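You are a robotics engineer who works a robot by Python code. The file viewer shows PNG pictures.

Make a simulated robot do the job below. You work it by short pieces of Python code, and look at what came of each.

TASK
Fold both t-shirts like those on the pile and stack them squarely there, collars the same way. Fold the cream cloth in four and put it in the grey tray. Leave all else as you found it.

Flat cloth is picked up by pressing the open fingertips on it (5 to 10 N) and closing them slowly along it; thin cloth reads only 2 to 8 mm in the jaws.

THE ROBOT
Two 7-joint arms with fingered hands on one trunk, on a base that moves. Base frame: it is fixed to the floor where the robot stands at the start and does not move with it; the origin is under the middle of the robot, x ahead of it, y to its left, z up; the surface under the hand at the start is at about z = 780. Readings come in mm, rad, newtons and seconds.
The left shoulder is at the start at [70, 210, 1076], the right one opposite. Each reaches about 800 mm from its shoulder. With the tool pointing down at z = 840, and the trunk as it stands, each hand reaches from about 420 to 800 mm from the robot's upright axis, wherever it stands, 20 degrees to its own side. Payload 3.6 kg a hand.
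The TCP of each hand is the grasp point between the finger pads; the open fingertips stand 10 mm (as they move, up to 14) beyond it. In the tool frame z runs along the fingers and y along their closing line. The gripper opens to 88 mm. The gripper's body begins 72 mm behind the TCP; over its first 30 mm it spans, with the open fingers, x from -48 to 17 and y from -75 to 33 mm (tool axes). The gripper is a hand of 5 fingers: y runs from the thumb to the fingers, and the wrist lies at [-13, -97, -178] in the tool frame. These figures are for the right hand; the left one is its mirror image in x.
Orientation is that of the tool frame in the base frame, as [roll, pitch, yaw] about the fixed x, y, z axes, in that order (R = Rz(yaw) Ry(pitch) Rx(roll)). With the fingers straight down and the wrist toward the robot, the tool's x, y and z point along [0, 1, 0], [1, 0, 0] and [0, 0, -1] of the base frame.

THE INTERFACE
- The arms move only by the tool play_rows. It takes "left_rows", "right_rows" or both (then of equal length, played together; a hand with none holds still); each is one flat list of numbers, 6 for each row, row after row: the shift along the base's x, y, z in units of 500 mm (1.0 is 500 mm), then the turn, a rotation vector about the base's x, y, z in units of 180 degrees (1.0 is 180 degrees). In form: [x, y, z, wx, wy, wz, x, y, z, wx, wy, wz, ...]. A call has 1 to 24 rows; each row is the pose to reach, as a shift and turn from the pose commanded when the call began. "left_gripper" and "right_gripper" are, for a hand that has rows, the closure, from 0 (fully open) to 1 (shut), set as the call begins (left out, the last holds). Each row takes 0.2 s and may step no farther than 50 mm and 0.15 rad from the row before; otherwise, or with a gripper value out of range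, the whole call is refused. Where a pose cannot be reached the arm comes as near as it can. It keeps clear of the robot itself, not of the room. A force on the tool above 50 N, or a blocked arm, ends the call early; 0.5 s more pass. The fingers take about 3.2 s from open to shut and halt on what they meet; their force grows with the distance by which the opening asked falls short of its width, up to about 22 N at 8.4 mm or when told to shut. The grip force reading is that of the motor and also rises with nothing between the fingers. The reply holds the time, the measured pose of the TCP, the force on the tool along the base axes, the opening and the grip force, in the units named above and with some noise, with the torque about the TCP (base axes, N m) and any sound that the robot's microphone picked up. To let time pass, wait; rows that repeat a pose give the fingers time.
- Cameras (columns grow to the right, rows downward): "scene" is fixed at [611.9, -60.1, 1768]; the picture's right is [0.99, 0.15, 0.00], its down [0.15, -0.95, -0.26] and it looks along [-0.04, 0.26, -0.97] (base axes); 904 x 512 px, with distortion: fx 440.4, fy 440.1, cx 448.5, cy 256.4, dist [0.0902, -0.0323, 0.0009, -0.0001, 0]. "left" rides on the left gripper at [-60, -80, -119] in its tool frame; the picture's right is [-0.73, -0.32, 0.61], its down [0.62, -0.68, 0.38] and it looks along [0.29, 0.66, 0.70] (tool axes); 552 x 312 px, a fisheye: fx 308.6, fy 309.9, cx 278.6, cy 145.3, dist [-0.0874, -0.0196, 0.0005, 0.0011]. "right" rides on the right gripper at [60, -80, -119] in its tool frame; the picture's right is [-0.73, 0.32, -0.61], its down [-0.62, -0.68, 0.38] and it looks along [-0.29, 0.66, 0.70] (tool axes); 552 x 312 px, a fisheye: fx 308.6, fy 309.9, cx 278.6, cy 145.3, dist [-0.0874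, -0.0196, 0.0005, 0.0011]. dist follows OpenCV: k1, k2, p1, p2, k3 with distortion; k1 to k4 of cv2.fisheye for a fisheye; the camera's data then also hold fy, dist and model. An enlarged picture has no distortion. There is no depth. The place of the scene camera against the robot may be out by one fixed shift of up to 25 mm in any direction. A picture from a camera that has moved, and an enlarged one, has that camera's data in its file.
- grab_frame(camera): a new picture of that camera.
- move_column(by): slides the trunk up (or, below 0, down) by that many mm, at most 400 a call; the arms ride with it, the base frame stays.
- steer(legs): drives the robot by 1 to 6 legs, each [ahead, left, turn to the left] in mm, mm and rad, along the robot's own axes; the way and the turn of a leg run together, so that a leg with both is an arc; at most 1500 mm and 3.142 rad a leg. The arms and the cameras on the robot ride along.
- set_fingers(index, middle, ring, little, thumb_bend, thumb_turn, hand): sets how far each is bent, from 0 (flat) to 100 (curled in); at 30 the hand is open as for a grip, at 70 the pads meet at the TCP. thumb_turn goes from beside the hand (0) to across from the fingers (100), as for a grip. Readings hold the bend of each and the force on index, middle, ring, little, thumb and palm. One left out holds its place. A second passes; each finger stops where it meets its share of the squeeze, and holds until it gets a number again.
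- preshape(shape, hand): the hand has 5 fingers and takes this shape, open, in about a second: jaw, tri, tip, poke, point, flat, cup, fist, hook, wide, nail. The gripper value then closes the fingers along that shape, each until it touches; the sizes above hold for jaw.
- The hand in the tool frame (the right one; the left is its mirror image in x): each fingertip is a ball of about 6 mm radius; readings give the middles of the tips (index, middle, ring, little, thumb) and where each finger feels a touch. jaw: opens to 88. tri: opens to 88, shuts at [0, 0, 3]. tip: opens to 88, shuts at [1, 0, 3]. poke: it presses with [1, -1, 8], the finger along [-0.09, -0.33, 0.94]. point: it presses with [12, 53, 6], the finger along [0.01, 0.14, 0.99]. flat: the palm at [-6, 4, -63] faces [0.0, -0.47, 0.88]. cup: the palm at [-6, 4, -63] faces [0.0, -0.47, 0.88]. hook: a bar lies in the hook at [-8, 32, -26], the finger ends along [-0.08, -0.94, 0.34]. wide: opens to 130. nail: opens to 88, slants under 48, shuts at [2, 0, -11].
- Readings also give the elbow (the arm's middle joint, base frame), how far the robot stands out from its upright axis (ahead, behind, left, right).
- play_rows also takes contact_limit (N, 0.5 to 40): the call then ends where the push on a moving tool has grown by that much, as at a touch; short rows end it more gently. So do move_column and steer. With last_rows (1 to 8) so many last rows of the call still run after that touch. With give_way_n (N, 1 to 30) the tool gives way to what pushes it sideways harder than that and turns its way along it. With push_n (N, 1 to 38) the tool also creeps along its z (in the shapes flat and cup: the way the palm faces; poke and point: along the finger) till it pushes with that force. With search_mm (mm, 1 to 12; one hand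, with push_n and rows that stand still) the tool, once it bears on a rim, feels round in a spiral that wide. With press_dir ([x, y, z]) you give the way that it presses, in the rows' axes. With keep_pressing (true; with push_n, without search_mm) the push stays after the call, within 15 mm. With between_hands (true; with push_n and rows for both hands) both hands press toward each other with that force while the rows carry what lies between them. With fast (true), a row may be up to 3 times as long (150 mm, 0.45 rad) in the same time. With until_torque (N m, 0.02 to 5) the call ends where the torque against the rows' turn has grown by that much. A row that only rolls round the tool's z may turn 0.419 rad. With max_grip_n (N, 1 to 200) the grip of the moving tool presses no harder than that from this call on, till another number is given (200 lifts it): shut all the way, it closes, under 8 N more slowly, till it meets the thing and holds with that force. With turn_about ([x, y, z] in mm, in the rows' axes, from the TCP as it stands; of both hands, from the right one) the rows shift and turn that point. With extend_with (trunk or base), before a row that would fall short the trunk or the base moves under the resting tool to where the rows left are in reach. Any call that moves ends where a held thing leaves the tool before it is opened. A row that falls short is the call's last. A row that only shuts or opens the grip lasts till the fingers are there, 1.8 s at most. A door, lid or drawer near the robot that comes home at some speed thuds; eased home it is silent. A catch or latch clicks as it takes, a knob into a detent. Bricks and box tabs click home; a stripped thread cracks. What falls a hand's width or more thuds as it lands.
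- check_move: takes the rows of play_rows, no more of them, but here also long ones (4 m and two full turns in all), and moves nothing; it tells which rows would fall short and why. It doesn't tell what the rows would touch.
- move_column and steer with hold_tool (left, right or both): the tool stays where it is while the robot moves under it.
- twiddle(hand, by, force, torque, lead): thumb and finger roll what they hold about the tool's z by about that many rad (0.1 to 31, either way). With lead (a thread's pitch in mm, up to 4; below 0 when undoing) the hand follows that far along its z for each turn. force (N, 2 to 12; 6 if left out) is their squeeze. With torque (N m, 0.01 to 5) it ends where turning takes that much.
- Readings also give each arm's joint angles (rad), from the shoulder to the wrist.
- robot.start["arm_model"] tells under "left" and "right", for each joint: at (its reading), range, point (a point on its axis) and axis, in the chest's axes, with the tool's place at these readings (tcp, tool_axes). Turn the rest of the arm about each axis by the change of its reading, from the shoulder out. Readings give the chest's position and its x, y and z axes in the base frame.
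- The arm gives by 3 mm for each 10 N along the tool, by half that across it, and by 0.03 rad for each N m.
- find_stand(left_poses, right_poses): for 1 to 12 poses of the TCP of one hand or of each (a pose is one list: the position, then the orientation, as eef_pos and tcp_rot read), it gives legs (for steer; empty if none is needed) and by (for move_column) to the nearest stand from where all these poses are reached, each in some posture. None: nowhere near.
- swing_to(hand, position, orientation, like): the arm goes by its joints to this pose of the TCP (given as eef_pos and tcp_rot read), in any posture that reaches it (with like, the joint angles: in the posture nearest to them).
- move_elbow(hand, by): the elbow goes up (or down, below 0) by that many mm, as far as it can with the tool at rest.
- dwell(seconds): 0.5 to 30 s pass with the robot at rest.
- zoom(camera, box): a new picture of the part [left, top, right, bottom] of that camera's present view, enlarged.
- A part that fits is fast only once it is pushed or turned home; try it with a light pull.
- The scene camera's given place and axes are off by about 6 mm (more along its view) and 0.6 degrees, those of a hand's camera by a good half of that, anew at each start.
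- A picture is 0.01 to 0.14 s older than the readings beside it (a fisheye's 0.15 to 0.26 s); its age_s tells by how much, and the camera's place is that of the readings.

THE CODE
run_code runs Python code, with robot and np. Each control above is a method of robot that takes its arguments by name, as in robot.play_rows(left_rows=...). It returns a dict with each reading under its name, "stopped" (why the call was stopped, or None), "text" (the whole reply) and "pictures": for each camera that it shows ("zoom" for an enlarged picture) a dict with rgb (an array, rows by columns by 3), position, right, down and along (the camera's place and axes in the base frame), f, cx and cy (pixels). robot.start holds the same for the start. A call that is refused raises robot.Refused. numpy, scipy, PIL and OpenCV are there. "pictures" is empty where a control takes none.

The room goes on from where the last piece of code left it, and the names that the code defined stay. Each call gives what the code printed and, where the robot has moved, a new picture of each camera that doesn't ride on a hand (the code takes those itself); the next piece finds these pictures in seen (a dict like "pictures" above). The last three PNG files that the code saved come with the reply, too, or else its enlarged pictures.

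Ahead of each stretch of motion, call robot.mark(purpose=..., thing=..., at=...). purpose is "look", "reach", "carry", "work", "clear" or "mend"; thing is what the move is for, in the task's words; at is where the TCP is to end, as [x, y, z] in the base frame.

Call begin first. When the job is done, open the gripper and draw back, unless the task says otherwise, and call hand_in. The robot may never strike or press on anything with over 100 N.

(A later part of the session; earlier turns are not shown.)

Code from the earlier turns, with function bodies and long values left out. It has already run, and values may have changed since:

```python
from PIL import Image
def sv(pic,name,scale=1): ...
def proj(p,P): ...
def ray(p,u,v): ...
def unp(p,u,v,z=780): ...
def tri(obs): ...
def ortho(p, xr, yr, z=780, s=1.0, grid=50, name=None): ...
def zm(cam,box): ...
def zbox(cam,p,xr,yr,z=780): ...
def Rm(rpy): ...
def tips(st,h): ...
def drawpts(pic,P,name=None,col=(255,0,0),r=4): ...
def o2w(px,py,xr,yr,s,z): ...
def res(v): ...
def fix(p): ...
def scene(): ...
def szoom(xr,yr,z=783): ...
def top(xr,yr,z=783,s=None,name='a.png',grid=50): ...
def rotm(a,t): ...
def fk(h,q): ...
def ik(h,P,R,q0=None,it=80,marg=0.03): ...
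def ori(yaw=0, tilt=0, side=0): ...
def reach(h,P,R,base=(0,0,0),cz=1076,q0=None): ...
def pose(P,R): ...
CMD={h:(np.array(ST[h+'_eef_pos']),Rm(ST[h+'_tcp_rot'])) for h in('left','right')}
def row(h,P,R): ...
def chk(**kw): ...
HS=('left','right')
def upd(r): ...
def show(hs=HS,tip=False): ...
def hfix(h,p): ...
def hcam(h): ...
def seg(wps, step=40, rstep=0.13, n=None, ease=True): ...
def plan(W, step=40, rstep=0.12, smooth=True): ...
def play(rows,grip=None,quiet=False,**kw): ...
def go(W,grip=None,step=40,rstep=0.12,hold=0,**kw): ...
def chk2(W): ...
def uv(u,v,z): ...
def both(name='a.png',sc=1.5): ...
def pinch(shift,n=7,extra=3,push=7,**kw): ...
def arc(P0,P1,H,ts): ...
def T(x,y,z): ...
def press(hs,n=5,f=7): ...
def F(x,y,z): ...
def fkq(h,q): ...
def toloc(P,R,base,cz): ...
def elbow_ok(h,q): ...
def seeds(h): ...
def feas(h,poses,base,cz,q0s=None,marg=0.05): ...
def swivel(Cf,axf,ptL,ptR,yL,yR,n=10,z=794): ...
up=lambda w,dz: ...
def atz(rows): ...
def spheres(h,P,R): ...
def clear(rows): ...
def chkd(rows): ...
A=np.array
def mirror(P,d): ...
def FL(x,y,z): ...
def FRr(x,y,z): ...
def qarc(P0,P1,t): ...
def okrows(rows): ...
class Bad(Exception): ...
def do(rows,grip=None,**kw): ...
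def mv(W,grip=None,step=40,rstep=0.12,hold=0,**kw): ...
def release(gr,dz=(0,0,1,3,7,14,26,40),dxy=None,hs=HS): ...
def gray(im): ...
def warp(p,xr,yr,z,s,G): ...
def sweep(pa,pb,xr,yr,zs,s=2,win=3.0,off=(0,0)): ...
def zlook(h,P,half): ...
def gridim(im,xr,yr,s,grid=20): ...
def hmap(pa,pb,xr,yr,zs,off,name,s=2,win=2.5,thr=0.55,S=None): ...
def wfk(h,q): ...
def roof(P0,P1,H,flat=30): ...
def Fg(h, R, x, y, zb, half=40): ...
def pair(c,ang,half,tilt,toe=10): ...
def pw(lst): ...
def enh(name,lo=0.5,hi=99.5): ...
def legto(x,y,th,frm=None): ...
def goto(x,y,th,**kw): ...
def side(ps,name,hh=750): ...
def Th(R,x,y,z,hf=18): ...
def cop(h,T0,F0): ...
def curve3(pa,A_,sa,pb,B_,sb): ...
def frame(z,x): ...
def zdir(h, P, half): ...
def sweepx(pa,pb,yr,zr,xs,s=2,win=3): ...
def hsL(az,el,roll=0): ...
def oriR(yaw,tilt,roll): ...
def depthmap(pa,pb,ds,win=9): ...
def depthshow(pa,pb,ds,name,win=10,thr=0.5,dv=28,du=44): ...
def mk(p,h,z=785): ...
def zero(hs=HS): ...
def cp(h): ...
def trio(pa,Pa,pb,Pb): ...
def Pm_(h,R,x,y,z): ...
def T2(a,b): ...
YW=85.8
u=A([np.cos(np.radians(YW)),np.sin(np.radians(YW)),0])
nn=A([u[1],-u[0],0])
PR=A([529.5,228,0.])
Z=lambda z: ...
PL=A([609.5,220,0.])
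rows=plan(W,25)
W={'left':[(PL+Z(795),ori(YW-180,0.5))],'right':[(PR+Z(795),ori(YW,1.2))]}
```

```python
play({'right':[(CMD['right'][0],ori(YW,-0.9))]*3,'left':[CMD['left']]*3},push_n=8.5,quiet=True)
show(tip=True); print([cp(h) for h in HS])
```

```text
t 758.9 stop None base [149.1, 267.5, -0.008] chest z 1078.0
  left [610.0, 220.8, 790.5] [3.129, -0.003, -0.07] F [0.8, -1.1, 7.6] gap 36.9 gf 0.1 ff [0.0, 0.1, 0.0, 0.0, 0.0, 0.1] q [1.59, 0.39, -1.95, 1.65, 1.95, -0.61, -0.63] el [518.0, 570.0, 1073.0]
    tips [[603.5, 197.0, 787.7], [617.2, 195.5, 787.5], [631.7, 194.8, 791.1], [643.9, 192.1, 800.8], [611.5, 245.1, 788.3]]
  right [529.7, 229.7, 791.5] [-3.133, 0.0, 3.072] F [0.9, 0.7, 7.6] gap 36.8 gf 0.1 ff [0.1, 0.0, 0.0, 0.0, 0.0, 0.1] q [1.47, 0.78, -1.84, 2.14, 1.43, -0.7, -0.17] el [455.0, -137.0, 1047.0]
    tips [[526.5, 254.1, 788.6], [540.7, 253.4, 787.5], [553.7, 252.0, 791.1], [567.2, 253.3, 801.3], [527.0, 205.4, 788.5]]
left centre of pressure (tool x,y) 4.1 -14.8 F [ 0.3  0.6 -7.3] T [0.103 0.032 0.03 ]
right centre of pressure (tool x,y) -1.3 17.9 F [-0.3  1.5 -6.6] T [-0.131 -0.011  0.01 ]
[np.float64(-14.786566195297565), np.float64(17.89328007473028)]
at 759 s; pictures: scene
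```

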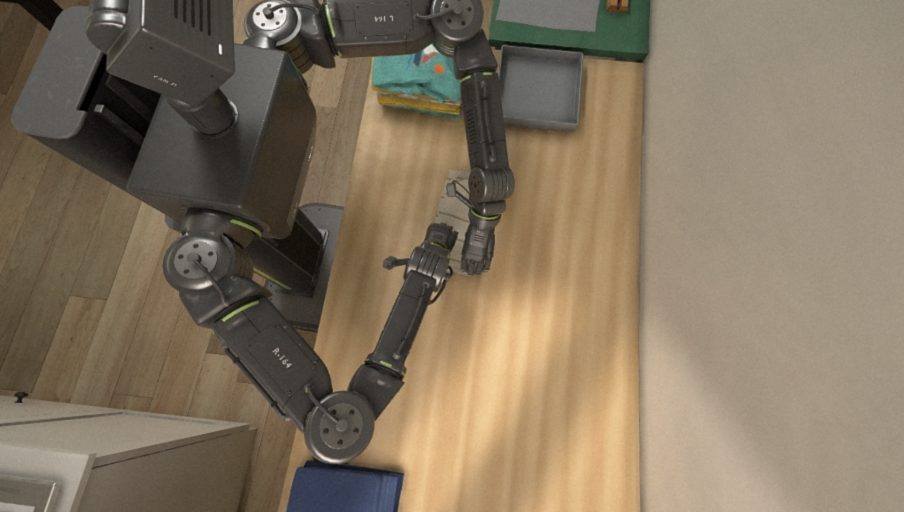

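```python
robot.mark(purpose='reach',thing='cream cloth',at=[609.5,220,791])
pr=CMD['right'][0].copy(); pl=CMD['left'][0].copy()
tr=list(np.linspace(-0.05,0.7,7))+[0.7]*3; tl=list(np.linspace(0.4,1.1,7))+[1.1]*3
play({'right':[(pr,ori(YW,t)) for t in tr],'left':[(pl,ori(YW-180,t)) for t in tl]},grip={'left':1,'right':1},push_n=8.5,quiet=True)
show(tip=True); print([cp(h) for h in HS])
L,Rr=both('b.png',1.6)
side([zlook('left',CMD['left'][0],110),zlook('right',CMD['right'][0],110)],'a.png')
```

```text
t 761.6 stop None base [149.1, 267.6, -0.008] chest z 1078.0
  left [609.3, 221.2, 791.4] [3.129, 0.003, -0.075] F [-1.5, 1.2, 9.1] gap 0.0 gf 21.9 ff [0.0, 0.0, 0.1, 0.0, 0.0, 0.0] q [1.59, 0.39, -1.94, 1.64, 1.96, -0.63, -0.64] el [518.0, 570.0, 1072.0]
    tips [[603.1, 219.2, 787.2], [617.5, 218.7, 788.5], [631.9, 220.7, 791.6], [645.0, 217.7, 801.6], [608.3, 231.6, 788.4]]
  right [529.9, 230.0, 791.5] [3.135, 0.002, 3.072] F [1.4, -0.4, 7.1] gap 0.0 gf 22.2 ff [0.0, 0.0, 0.0, 0.0, 0.1, 0.0] q [1.46, 0.79, -1.83, 2.14, 1.44, -0.68, -0.19] el [453.0, -139.0, 1046.0]
    tips [[525.4, 232.3, 787.7], [539.2, 231.0, 789.1], [552.6, 227.3, 790.8], [565.2, 227.7, 802.4], [529.3, 222.6, 788.2]]
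left centre of pressure (tool x,y) 0.6 -5.1 F [-2.3 -1.5 -8.8] T [ 0.059 -0.015 -0.012]
right centre of pressure (tool x,y) -4.6 -15.1 F [-0.9  0.5 -6.1] T [ 0.087 -0.036 -0.   ]
[np.float64(-5.137177510495602), np.float64(-15.093588902497837)]
at 762 s; pictures: scene, b.png, a.png
```

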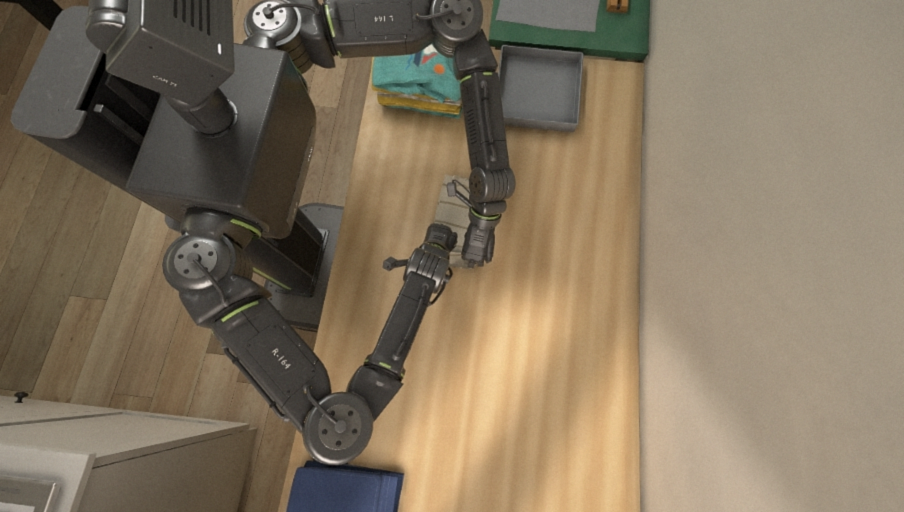

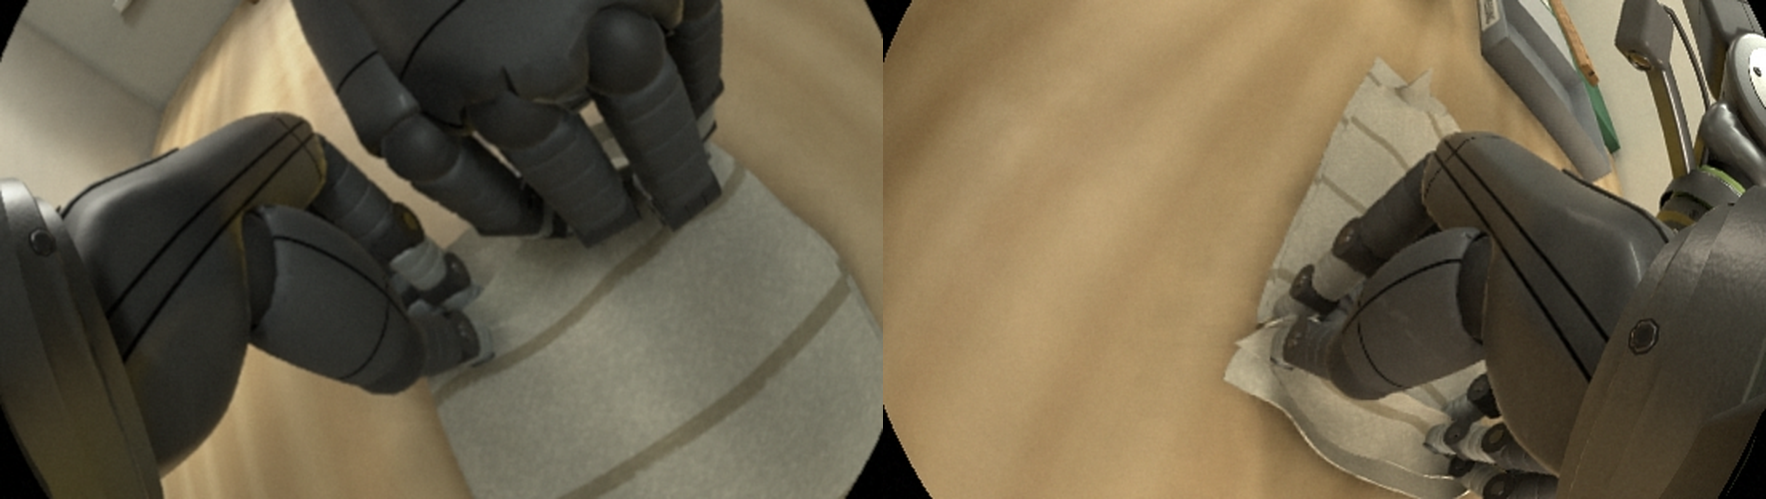

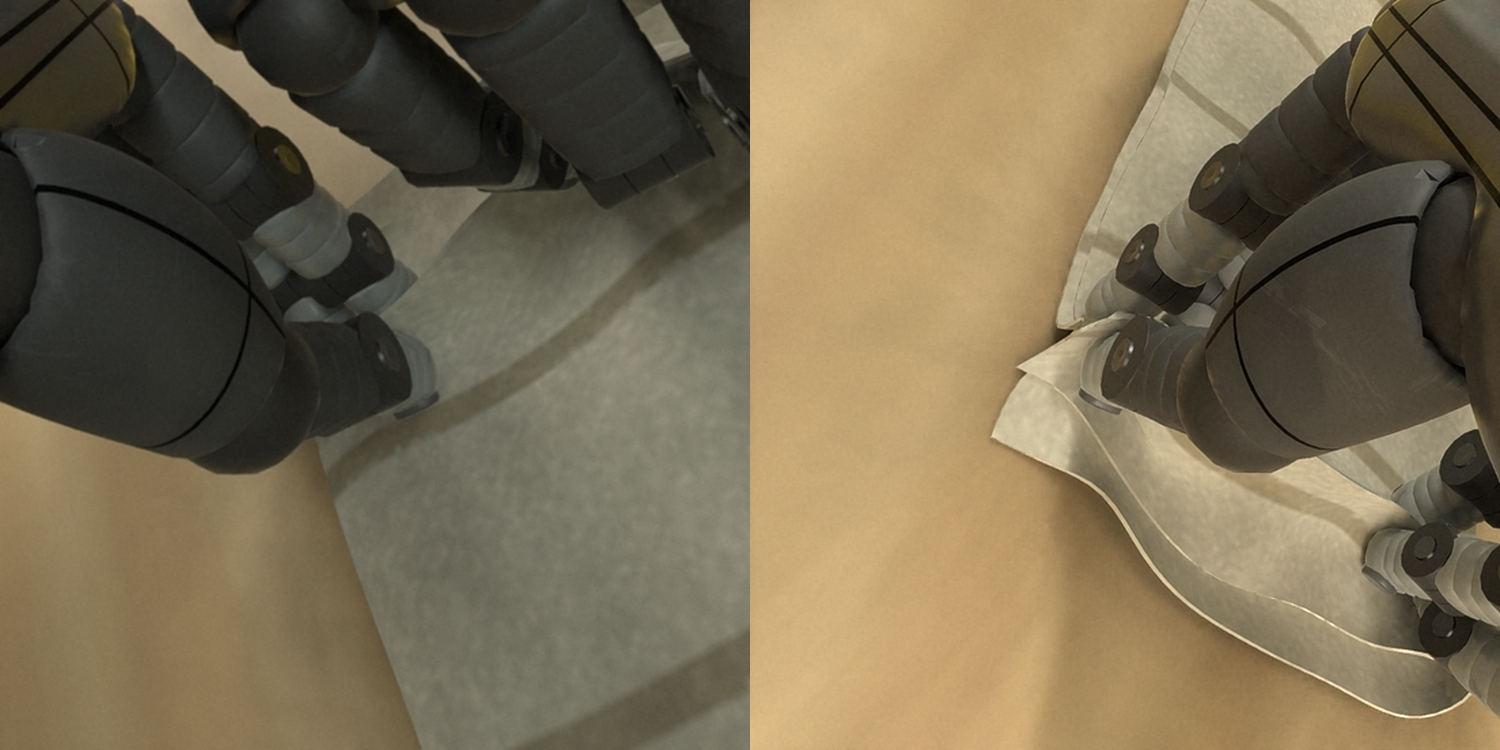

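```python
robot.mark(purpose='work',thing='cream cloth',at=[612,262,835])
pr=CMD['right'][0].copy(); pl=CMD['left'][0].copy(); pr[2]=pl[2]=0
def WP(lst): return {'right':[(pr+u*d+Z(z),ori(YW,-t)) for d,z,t in lst],'left':[(pl+u*d+Z(z),ori(YW-180,t)) for d,z,t in lst]}
rows=plan(WP([(2,802,0),(14,822,0),(36,838,0)]),8)
play(rows,quiet=True)
show(tip=True)
L,Rr=both('b.png',1.6)
side([zlook('left',CMD['left'][0]-Z(20)-nn*20,140),zlook('right',CMD['right'][0]-Z(20),140)],'a.png')
```

```text
t 764.1 stop None base [149.1, 267.5, -0.008] chest z 1077.8
  left [611.8, 257.3, 834.6] [3.14, 0.007, -0.075] F [-0.9, -1.1, -0.6] gap 0.0 gf 22.3 ff [0.0, 0.0, 0.0, 0.0, 0.1, 0.1] q [1.67, 0.51, -1.9, 1.74, 2.02, -0.72, -0.66] el [505.0, 605.0, 1097.0]
    tips [[606.6, 256.5, 830.4], [620.0, 254.9, 831.6], [634.4, 256.8, 834.7], [647.5, 253.7, 844.7], [611.6, 266.5, 831.2]]
  right [532.8, 265.7, 835.3] [3.136, 0.0, 3.063] F [0.9, -1.3, 0.5] gap 0.0 gf 21.6 ff [0.0, 0.1, 0.1, 0.1, 0.0, 0.1] q [1.54, 0.69, -1.76, 2.14, 1.46, -0.76, -0.05] el [474.0, -115.0, 1064.0]
    tips [[528.6, 268.0, 832.5], [542.1, 266.6, 832.9], [555.4, 262.8, 834.6], [568.1, 263.1, 846.1], [532.1, 258.3, 832.0]]
at 764 s; pictures: scene, b.png, a.png
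```

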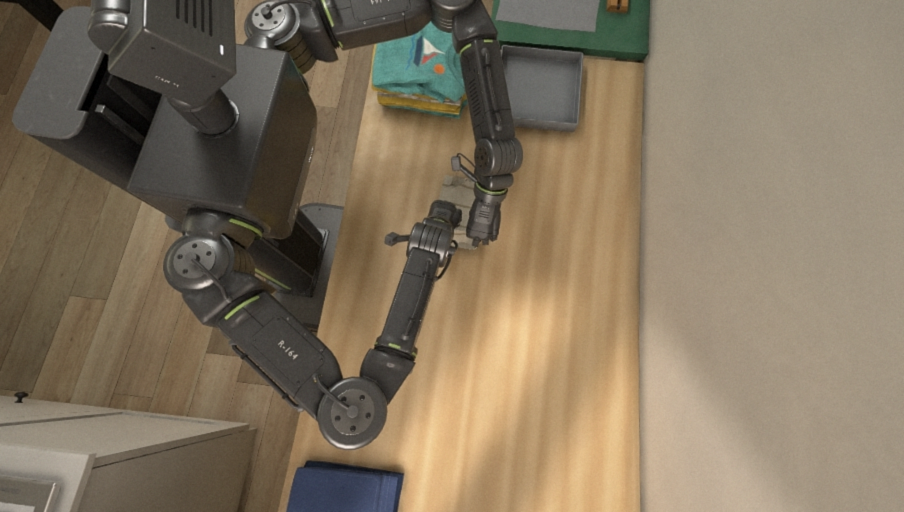

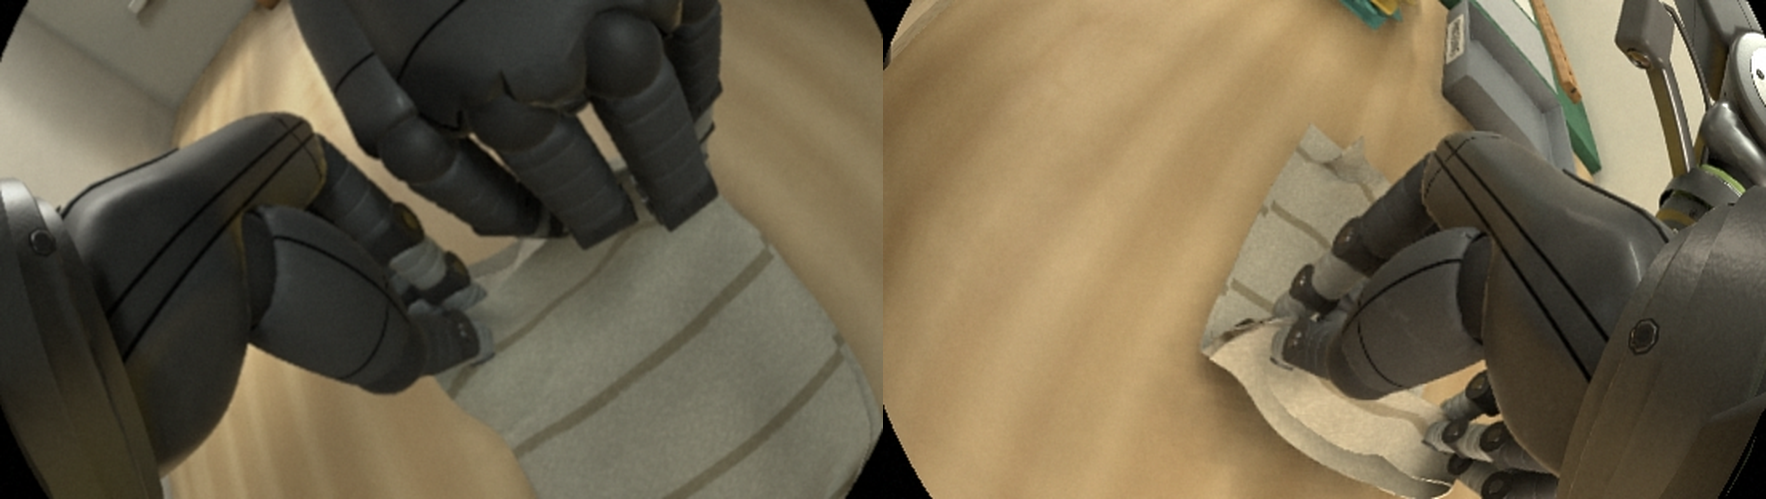

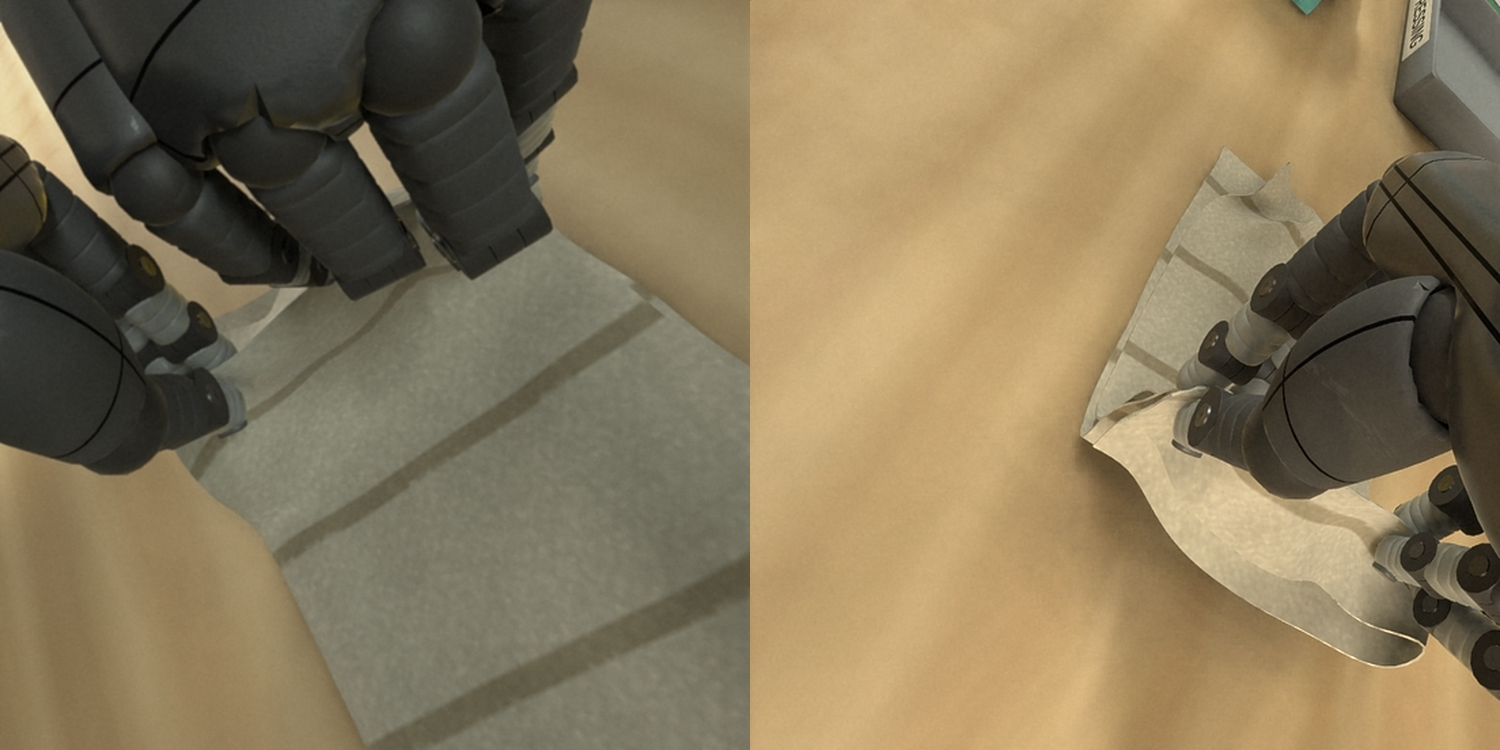

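```python
I1=ortho(L,(500,660),(250,440),783,4.5,10); I2=ortho(Rr,(500,660),(250,440),782,4.5,10)
side([{'rgb':A(I1)},{'rgb':A(I2)}],'a.png',855)
top((500,660),(230,440),783,name='b.png',grid=10)
```

```text
ortho b.png (500, 660) (230, 440) s 4.762
at 764 s; pictures: a.png, b.png
```

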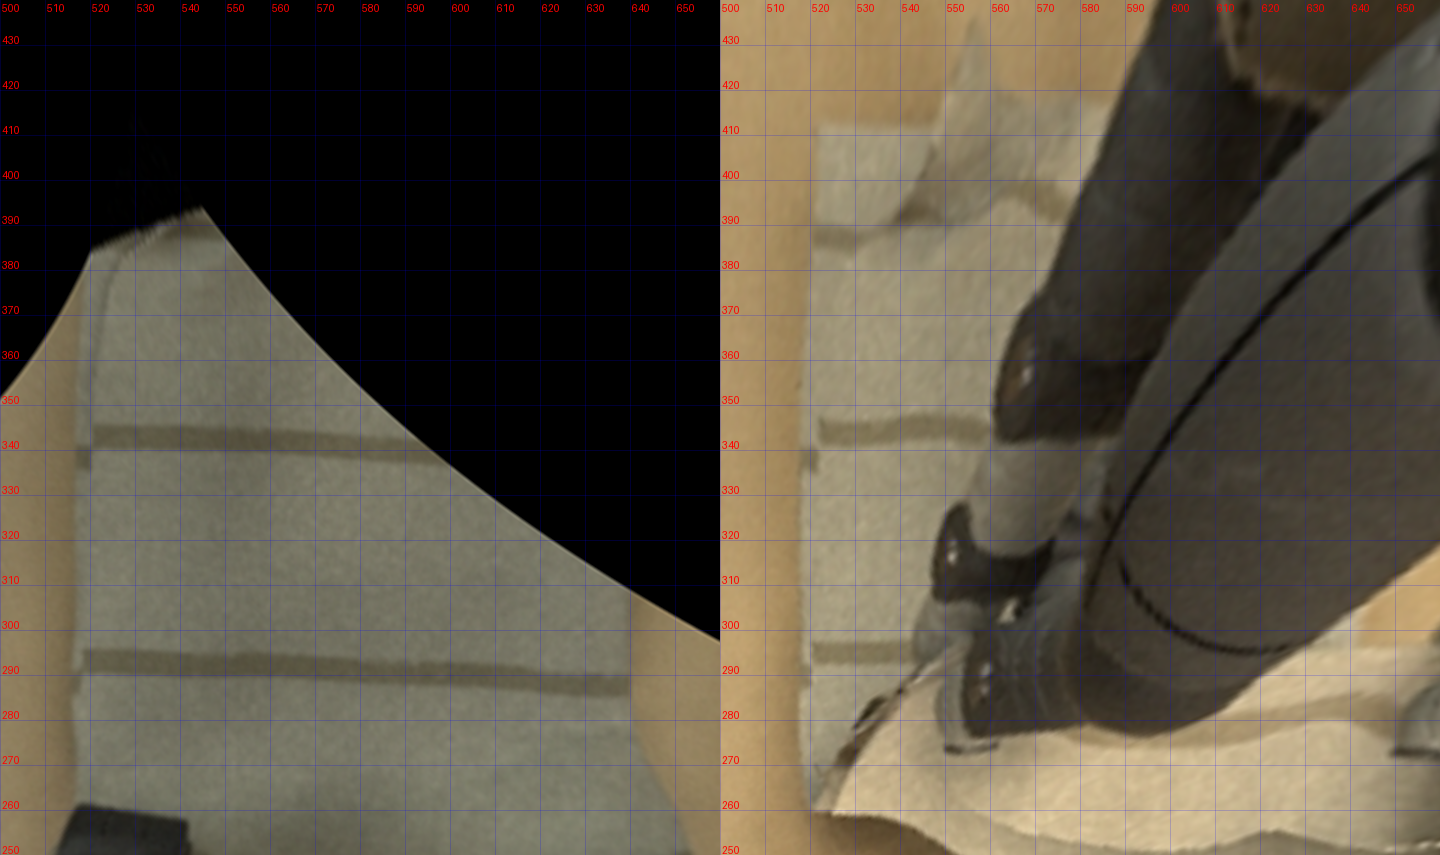

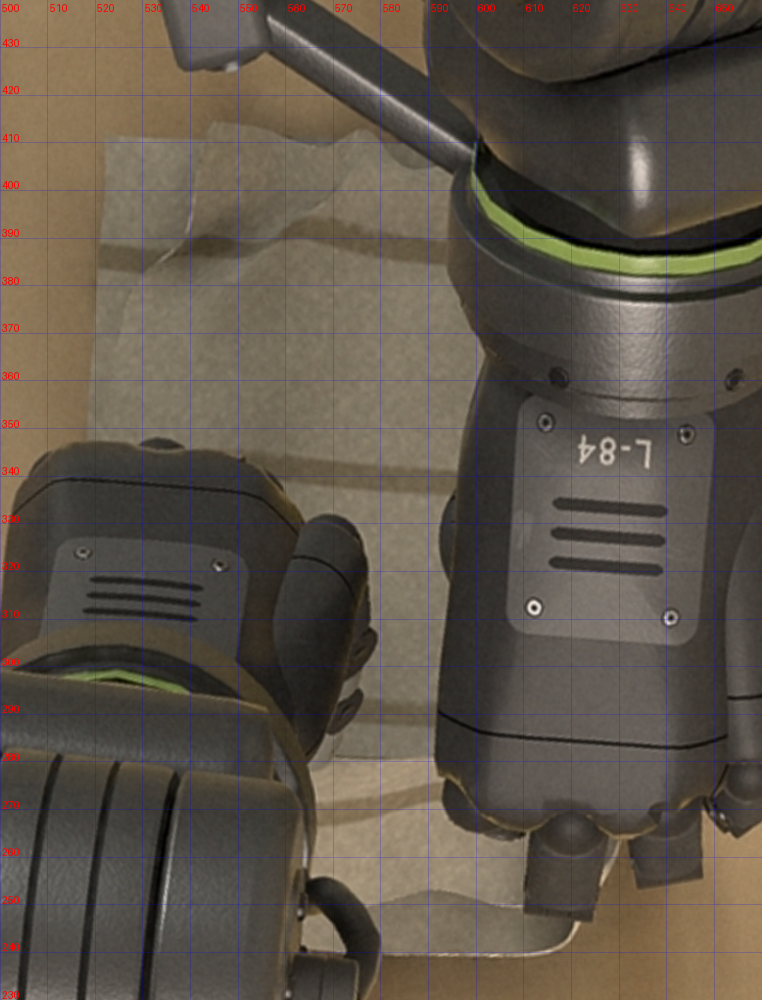

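```python
robot.mark(purpose='work',thing='cream cloth',at=[614,339,799])
YW=87.5
def W2(lst): return {'right':[(A([x,y,z],float),ori(YW,0)) for x,y,z in lst],'left':[(A([x+79.5,y-9.5,z-0.5],float),ori(YW-180,0)) for x,y,z in lst]}
play(plan(W2([(533.3,290,847),(534,312,843),(534.5,326,827)]),9),quiet=True)
show()
L,Rr=both('b.png',1.6)
I1=ortho(L,(500,660),(250,440),783,4.5,10); I2=ortho(Rr,(500,660),(250,440),782,4.5,10)
side([{'rgb':A(I1)},{'rgb':A(I2)}],'a.png',855)
Image.fromarray(zlook('right',A([545,305,800.]),110)['rgb']).resize((900,900),Image.LANCZOS).save('c.png')
```

```text
t 767.0 stop None base [149.1, 267.5, -0.008] chest z 1078.7
  left [613.9, 316.0, 826.4] [3.14, -0.005, -0.042] F [-0.3, -0.4, -0.9] gap 0.0 gf 22.0 ff [0.1, 0.0, 0.1, 0.0, 0.1, 0.0] q [1.66, 0.68, -1.92, 1.81, 2.0, -0.73, -0.74] el [480.0, 651.0, 1092.0]
  right [534.6, 326.1, 827.0] [-3.142, -0.002, 3.1] F [1.2, -0.5, 0.2] gap 0.0 gf 21.6 ff [0.0, 0.0, 0.0, 0.1, 0.1, 0.0] q [1.53, 0.48, -1.77, 2.02, 1.42, -0.75, 0.03] el [505.0, -57.0, 1061.0]
at 767 s; pictures: scene, b.png, a.png, c.png
```

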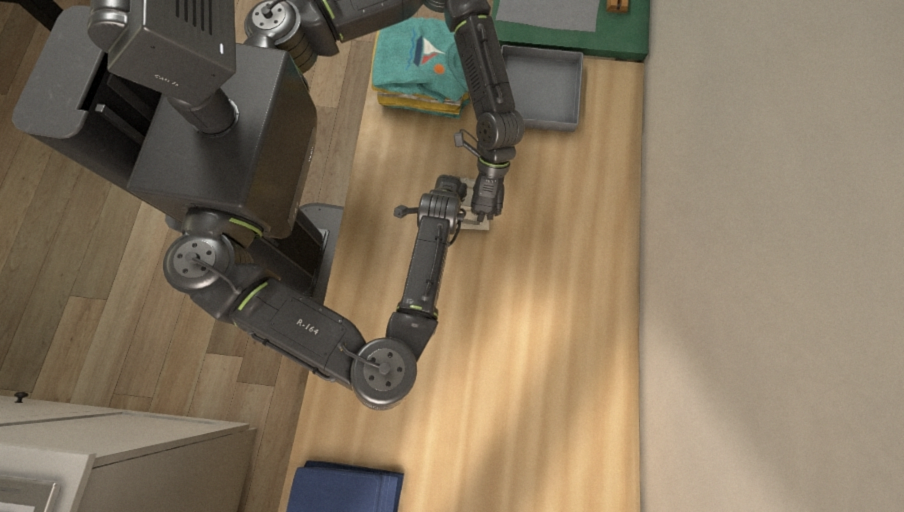

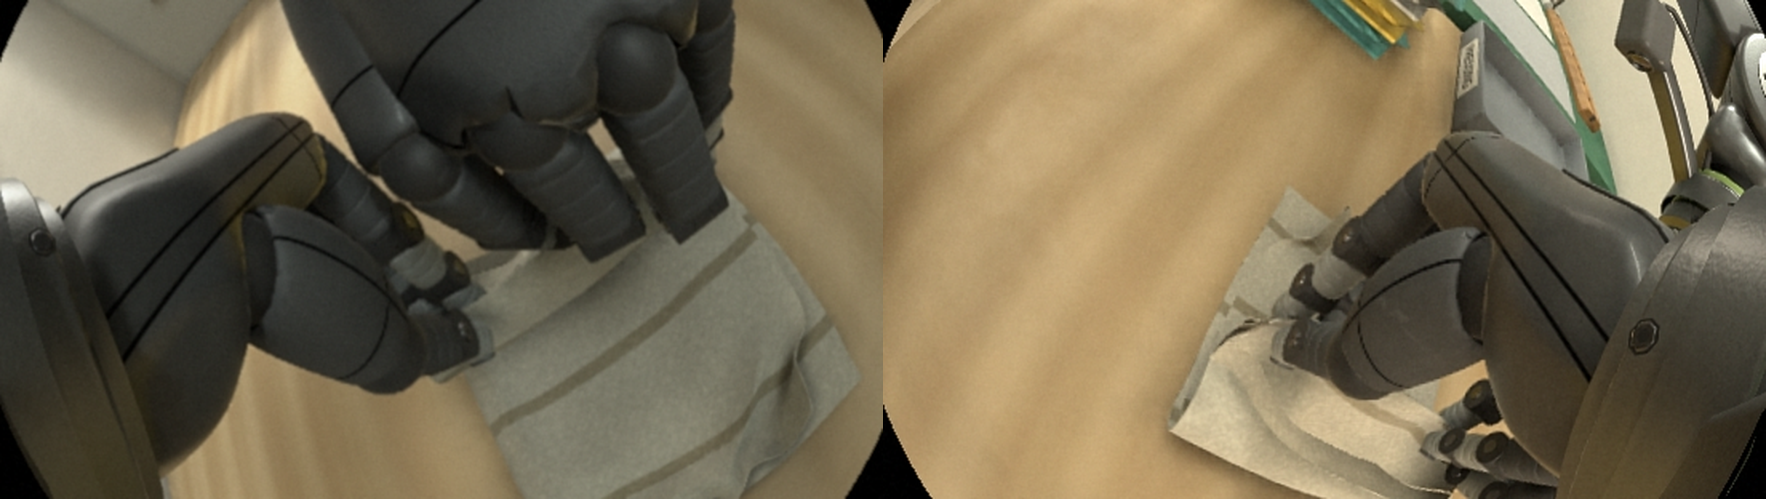

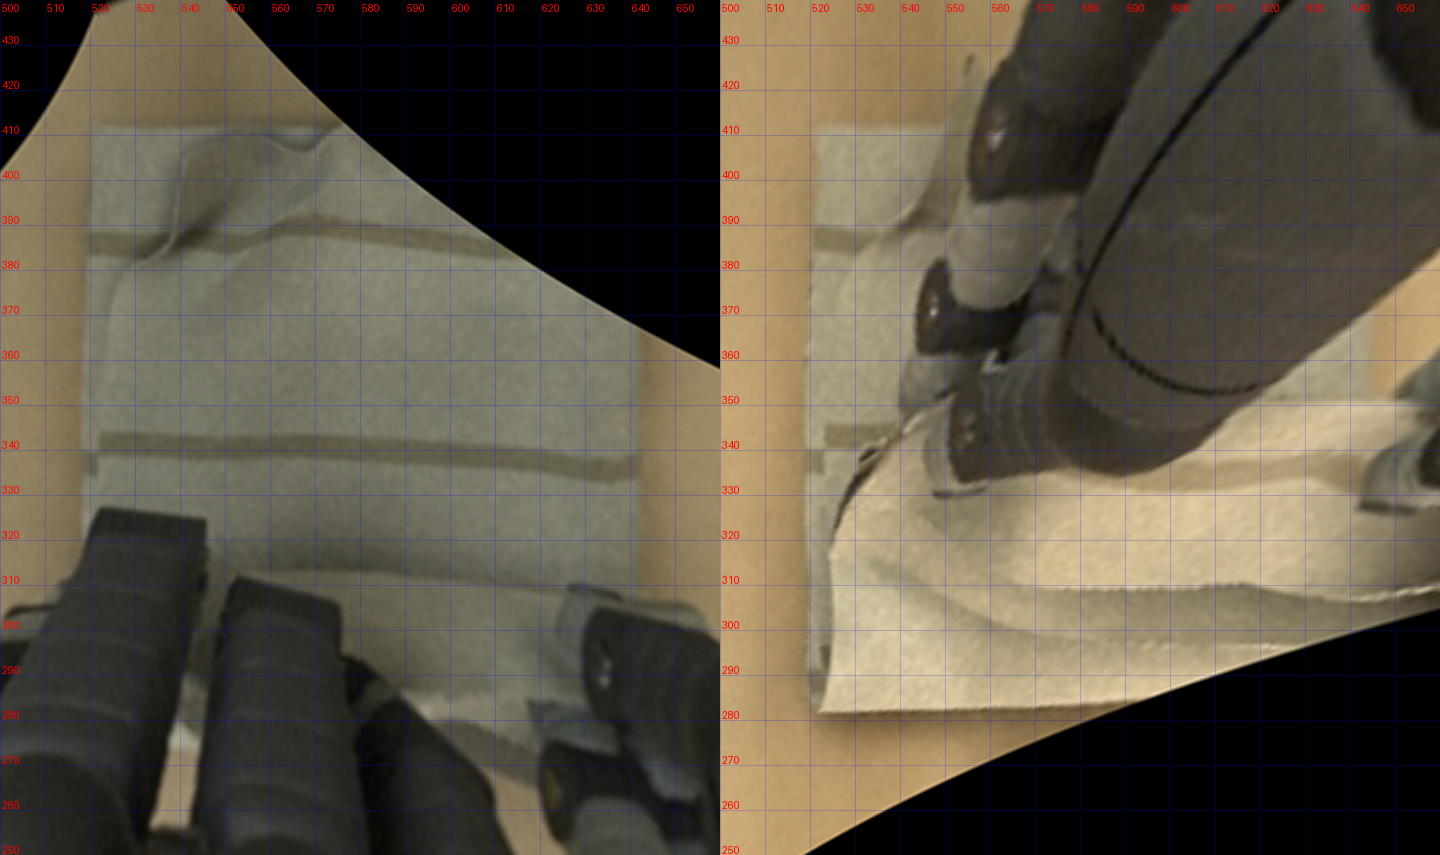

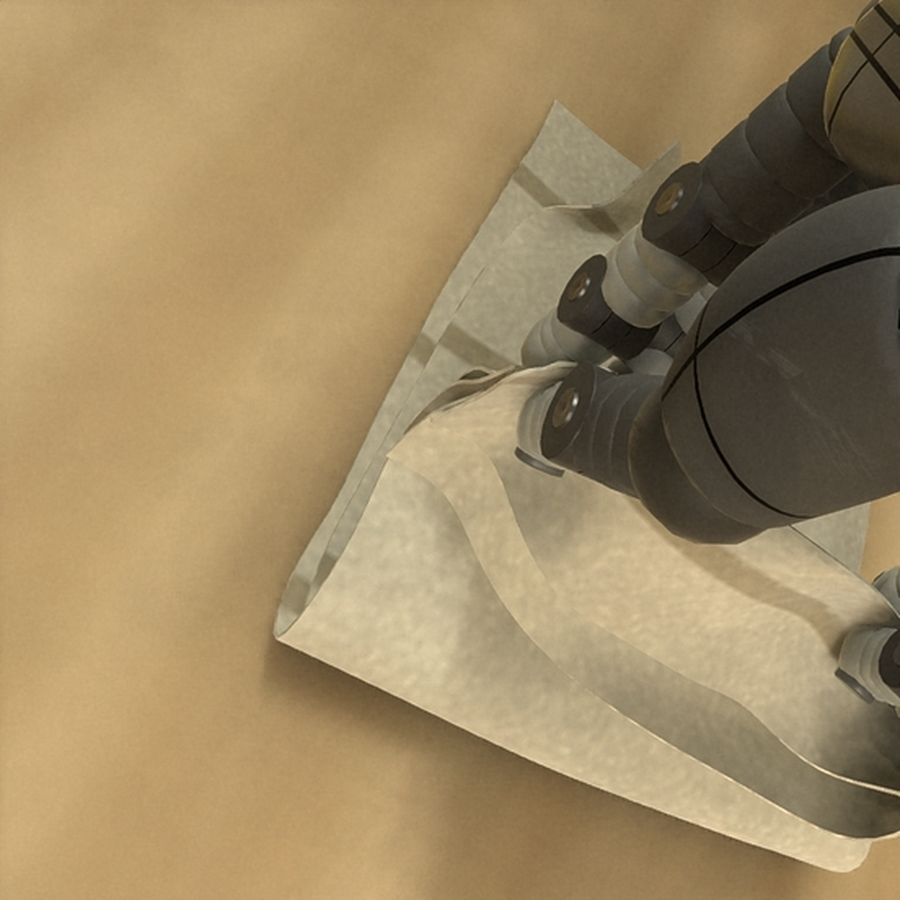

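```python
play(plan(W2([(535,340,811),(535.2,350,800)]),7),quiet=True)
show()
L,Rr=both('b.png',1.6)
I1=ortho(L,(500,660),(250,440),783,4.5,10); I2=ortho(Rr,(500,660),(250,440),783,4.5,10)
side([{'rgb':A(I1)},{'rgb':A(I2)}],'a.png',855)
side([zlook('right',A([535,325,790.]),130),szoom((540,660),(260,380))],'c.png',800)
```

```text
t 768.6 stop None base [149.1, 267.5, -0.008] chest z 1078.8
  left [615.1, 340.4, 799.6] [3.138, -0.005, -0.042] F [-1.0, -1.2, 0.4] gap 0.0 gf 22.1 ff [0.1, 0.0, 0.0, 0.0, 0.0, 0.0] q [1.59, 0.73, -1.92, 1.79, 1.99, -0.72, -0.82] el [471.0, 664.0, 1075.0]
  right [534.6, 349.9, 800.5] [-3.14, -0.002, 3.1] F [1.0, -0.1, 1.6] gap 0.0 gf 22.4 ff [0.0, 0.0, 0.0, 0.1, 0.0, 0.0] q [1.47, 0.39, -1.79, 1.94, 1.35, -0.73, 0.06] el [512.0, -32.0, 1043.0]
at 769 s; pictures: scene, b.png, a.png
```

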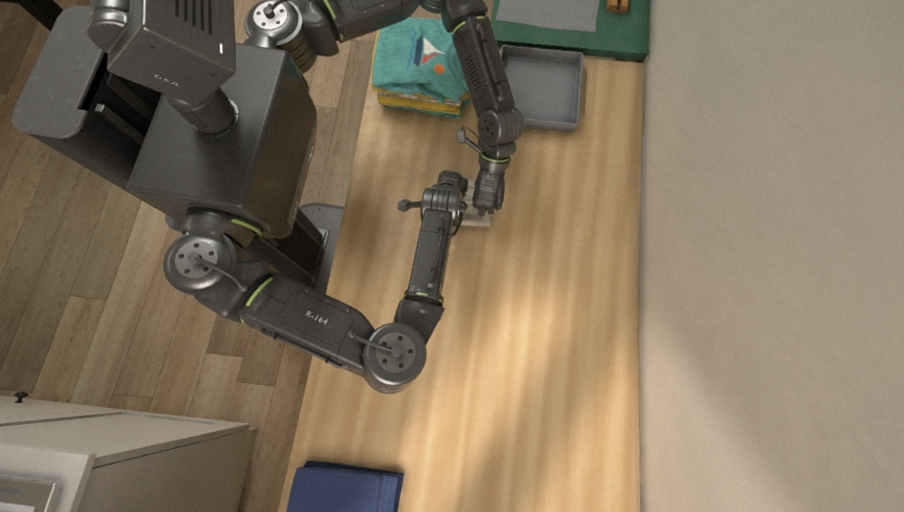

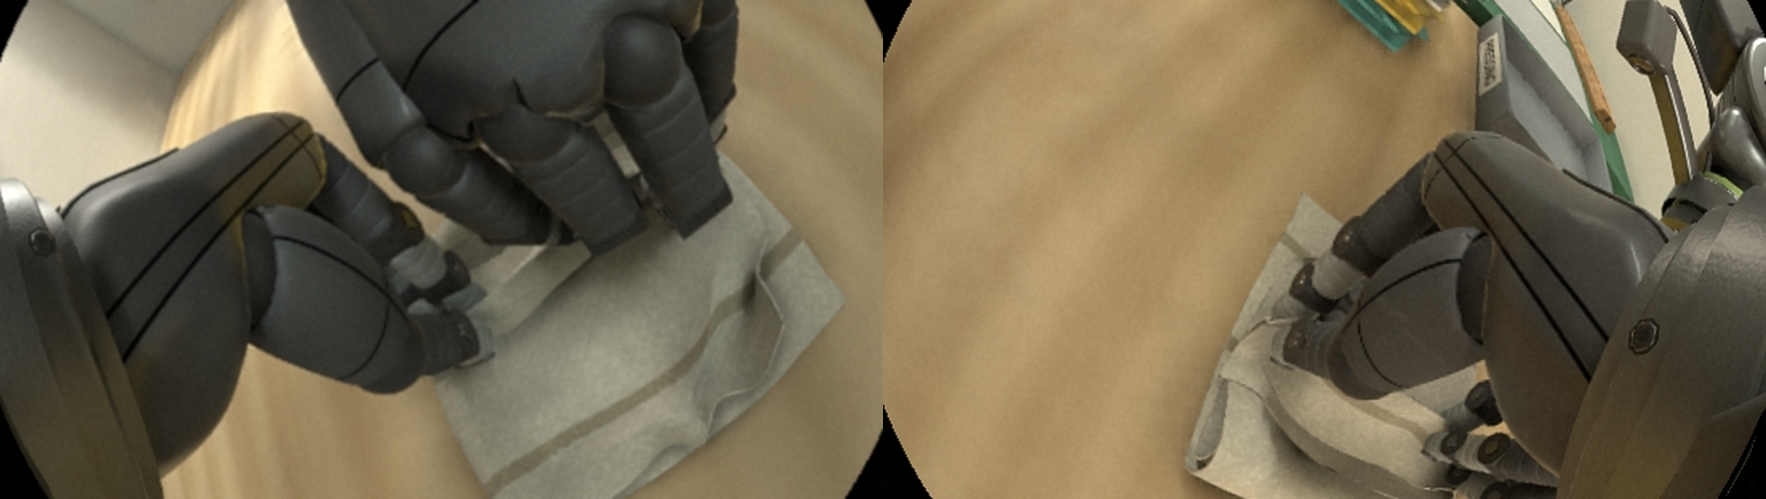

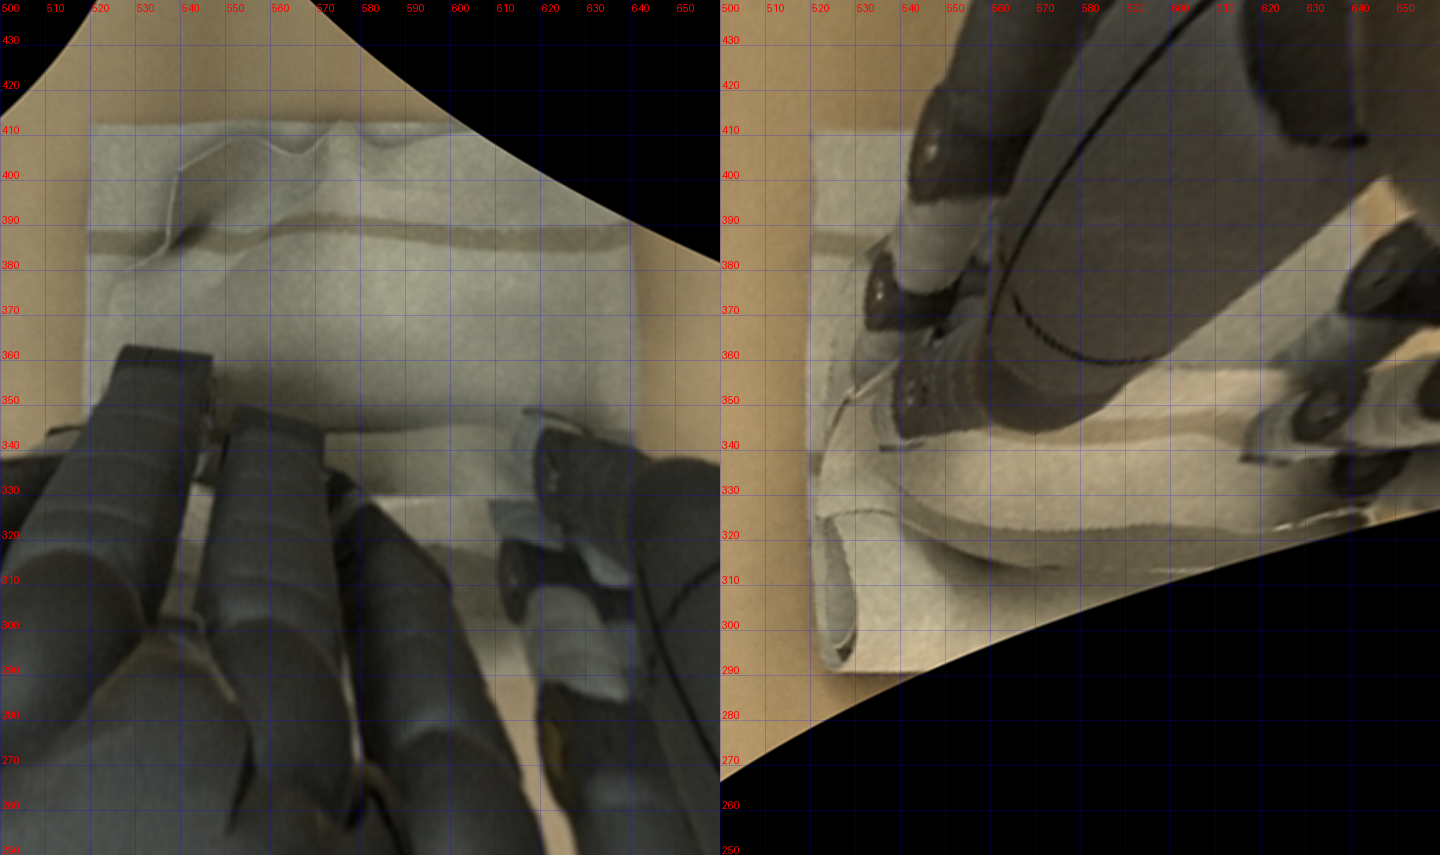

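View c.png

```text
The path c.png is not an absolute path, it should start with `/`. Maybe you meant /c.png?
```

```python
import os; print(os.getcwd())
side([zlook('right',A([528,305,787.]),50),szoom((560,660),(260,360))],'d.png',700)
top((540,680),(260,430),786,name='a.png',grid=10)
```

```text
/workdir/runs/start0
ortho a.png (540, 680) (260, 430) s 5.882
at 769 s; pictures: d.png, a.png
```

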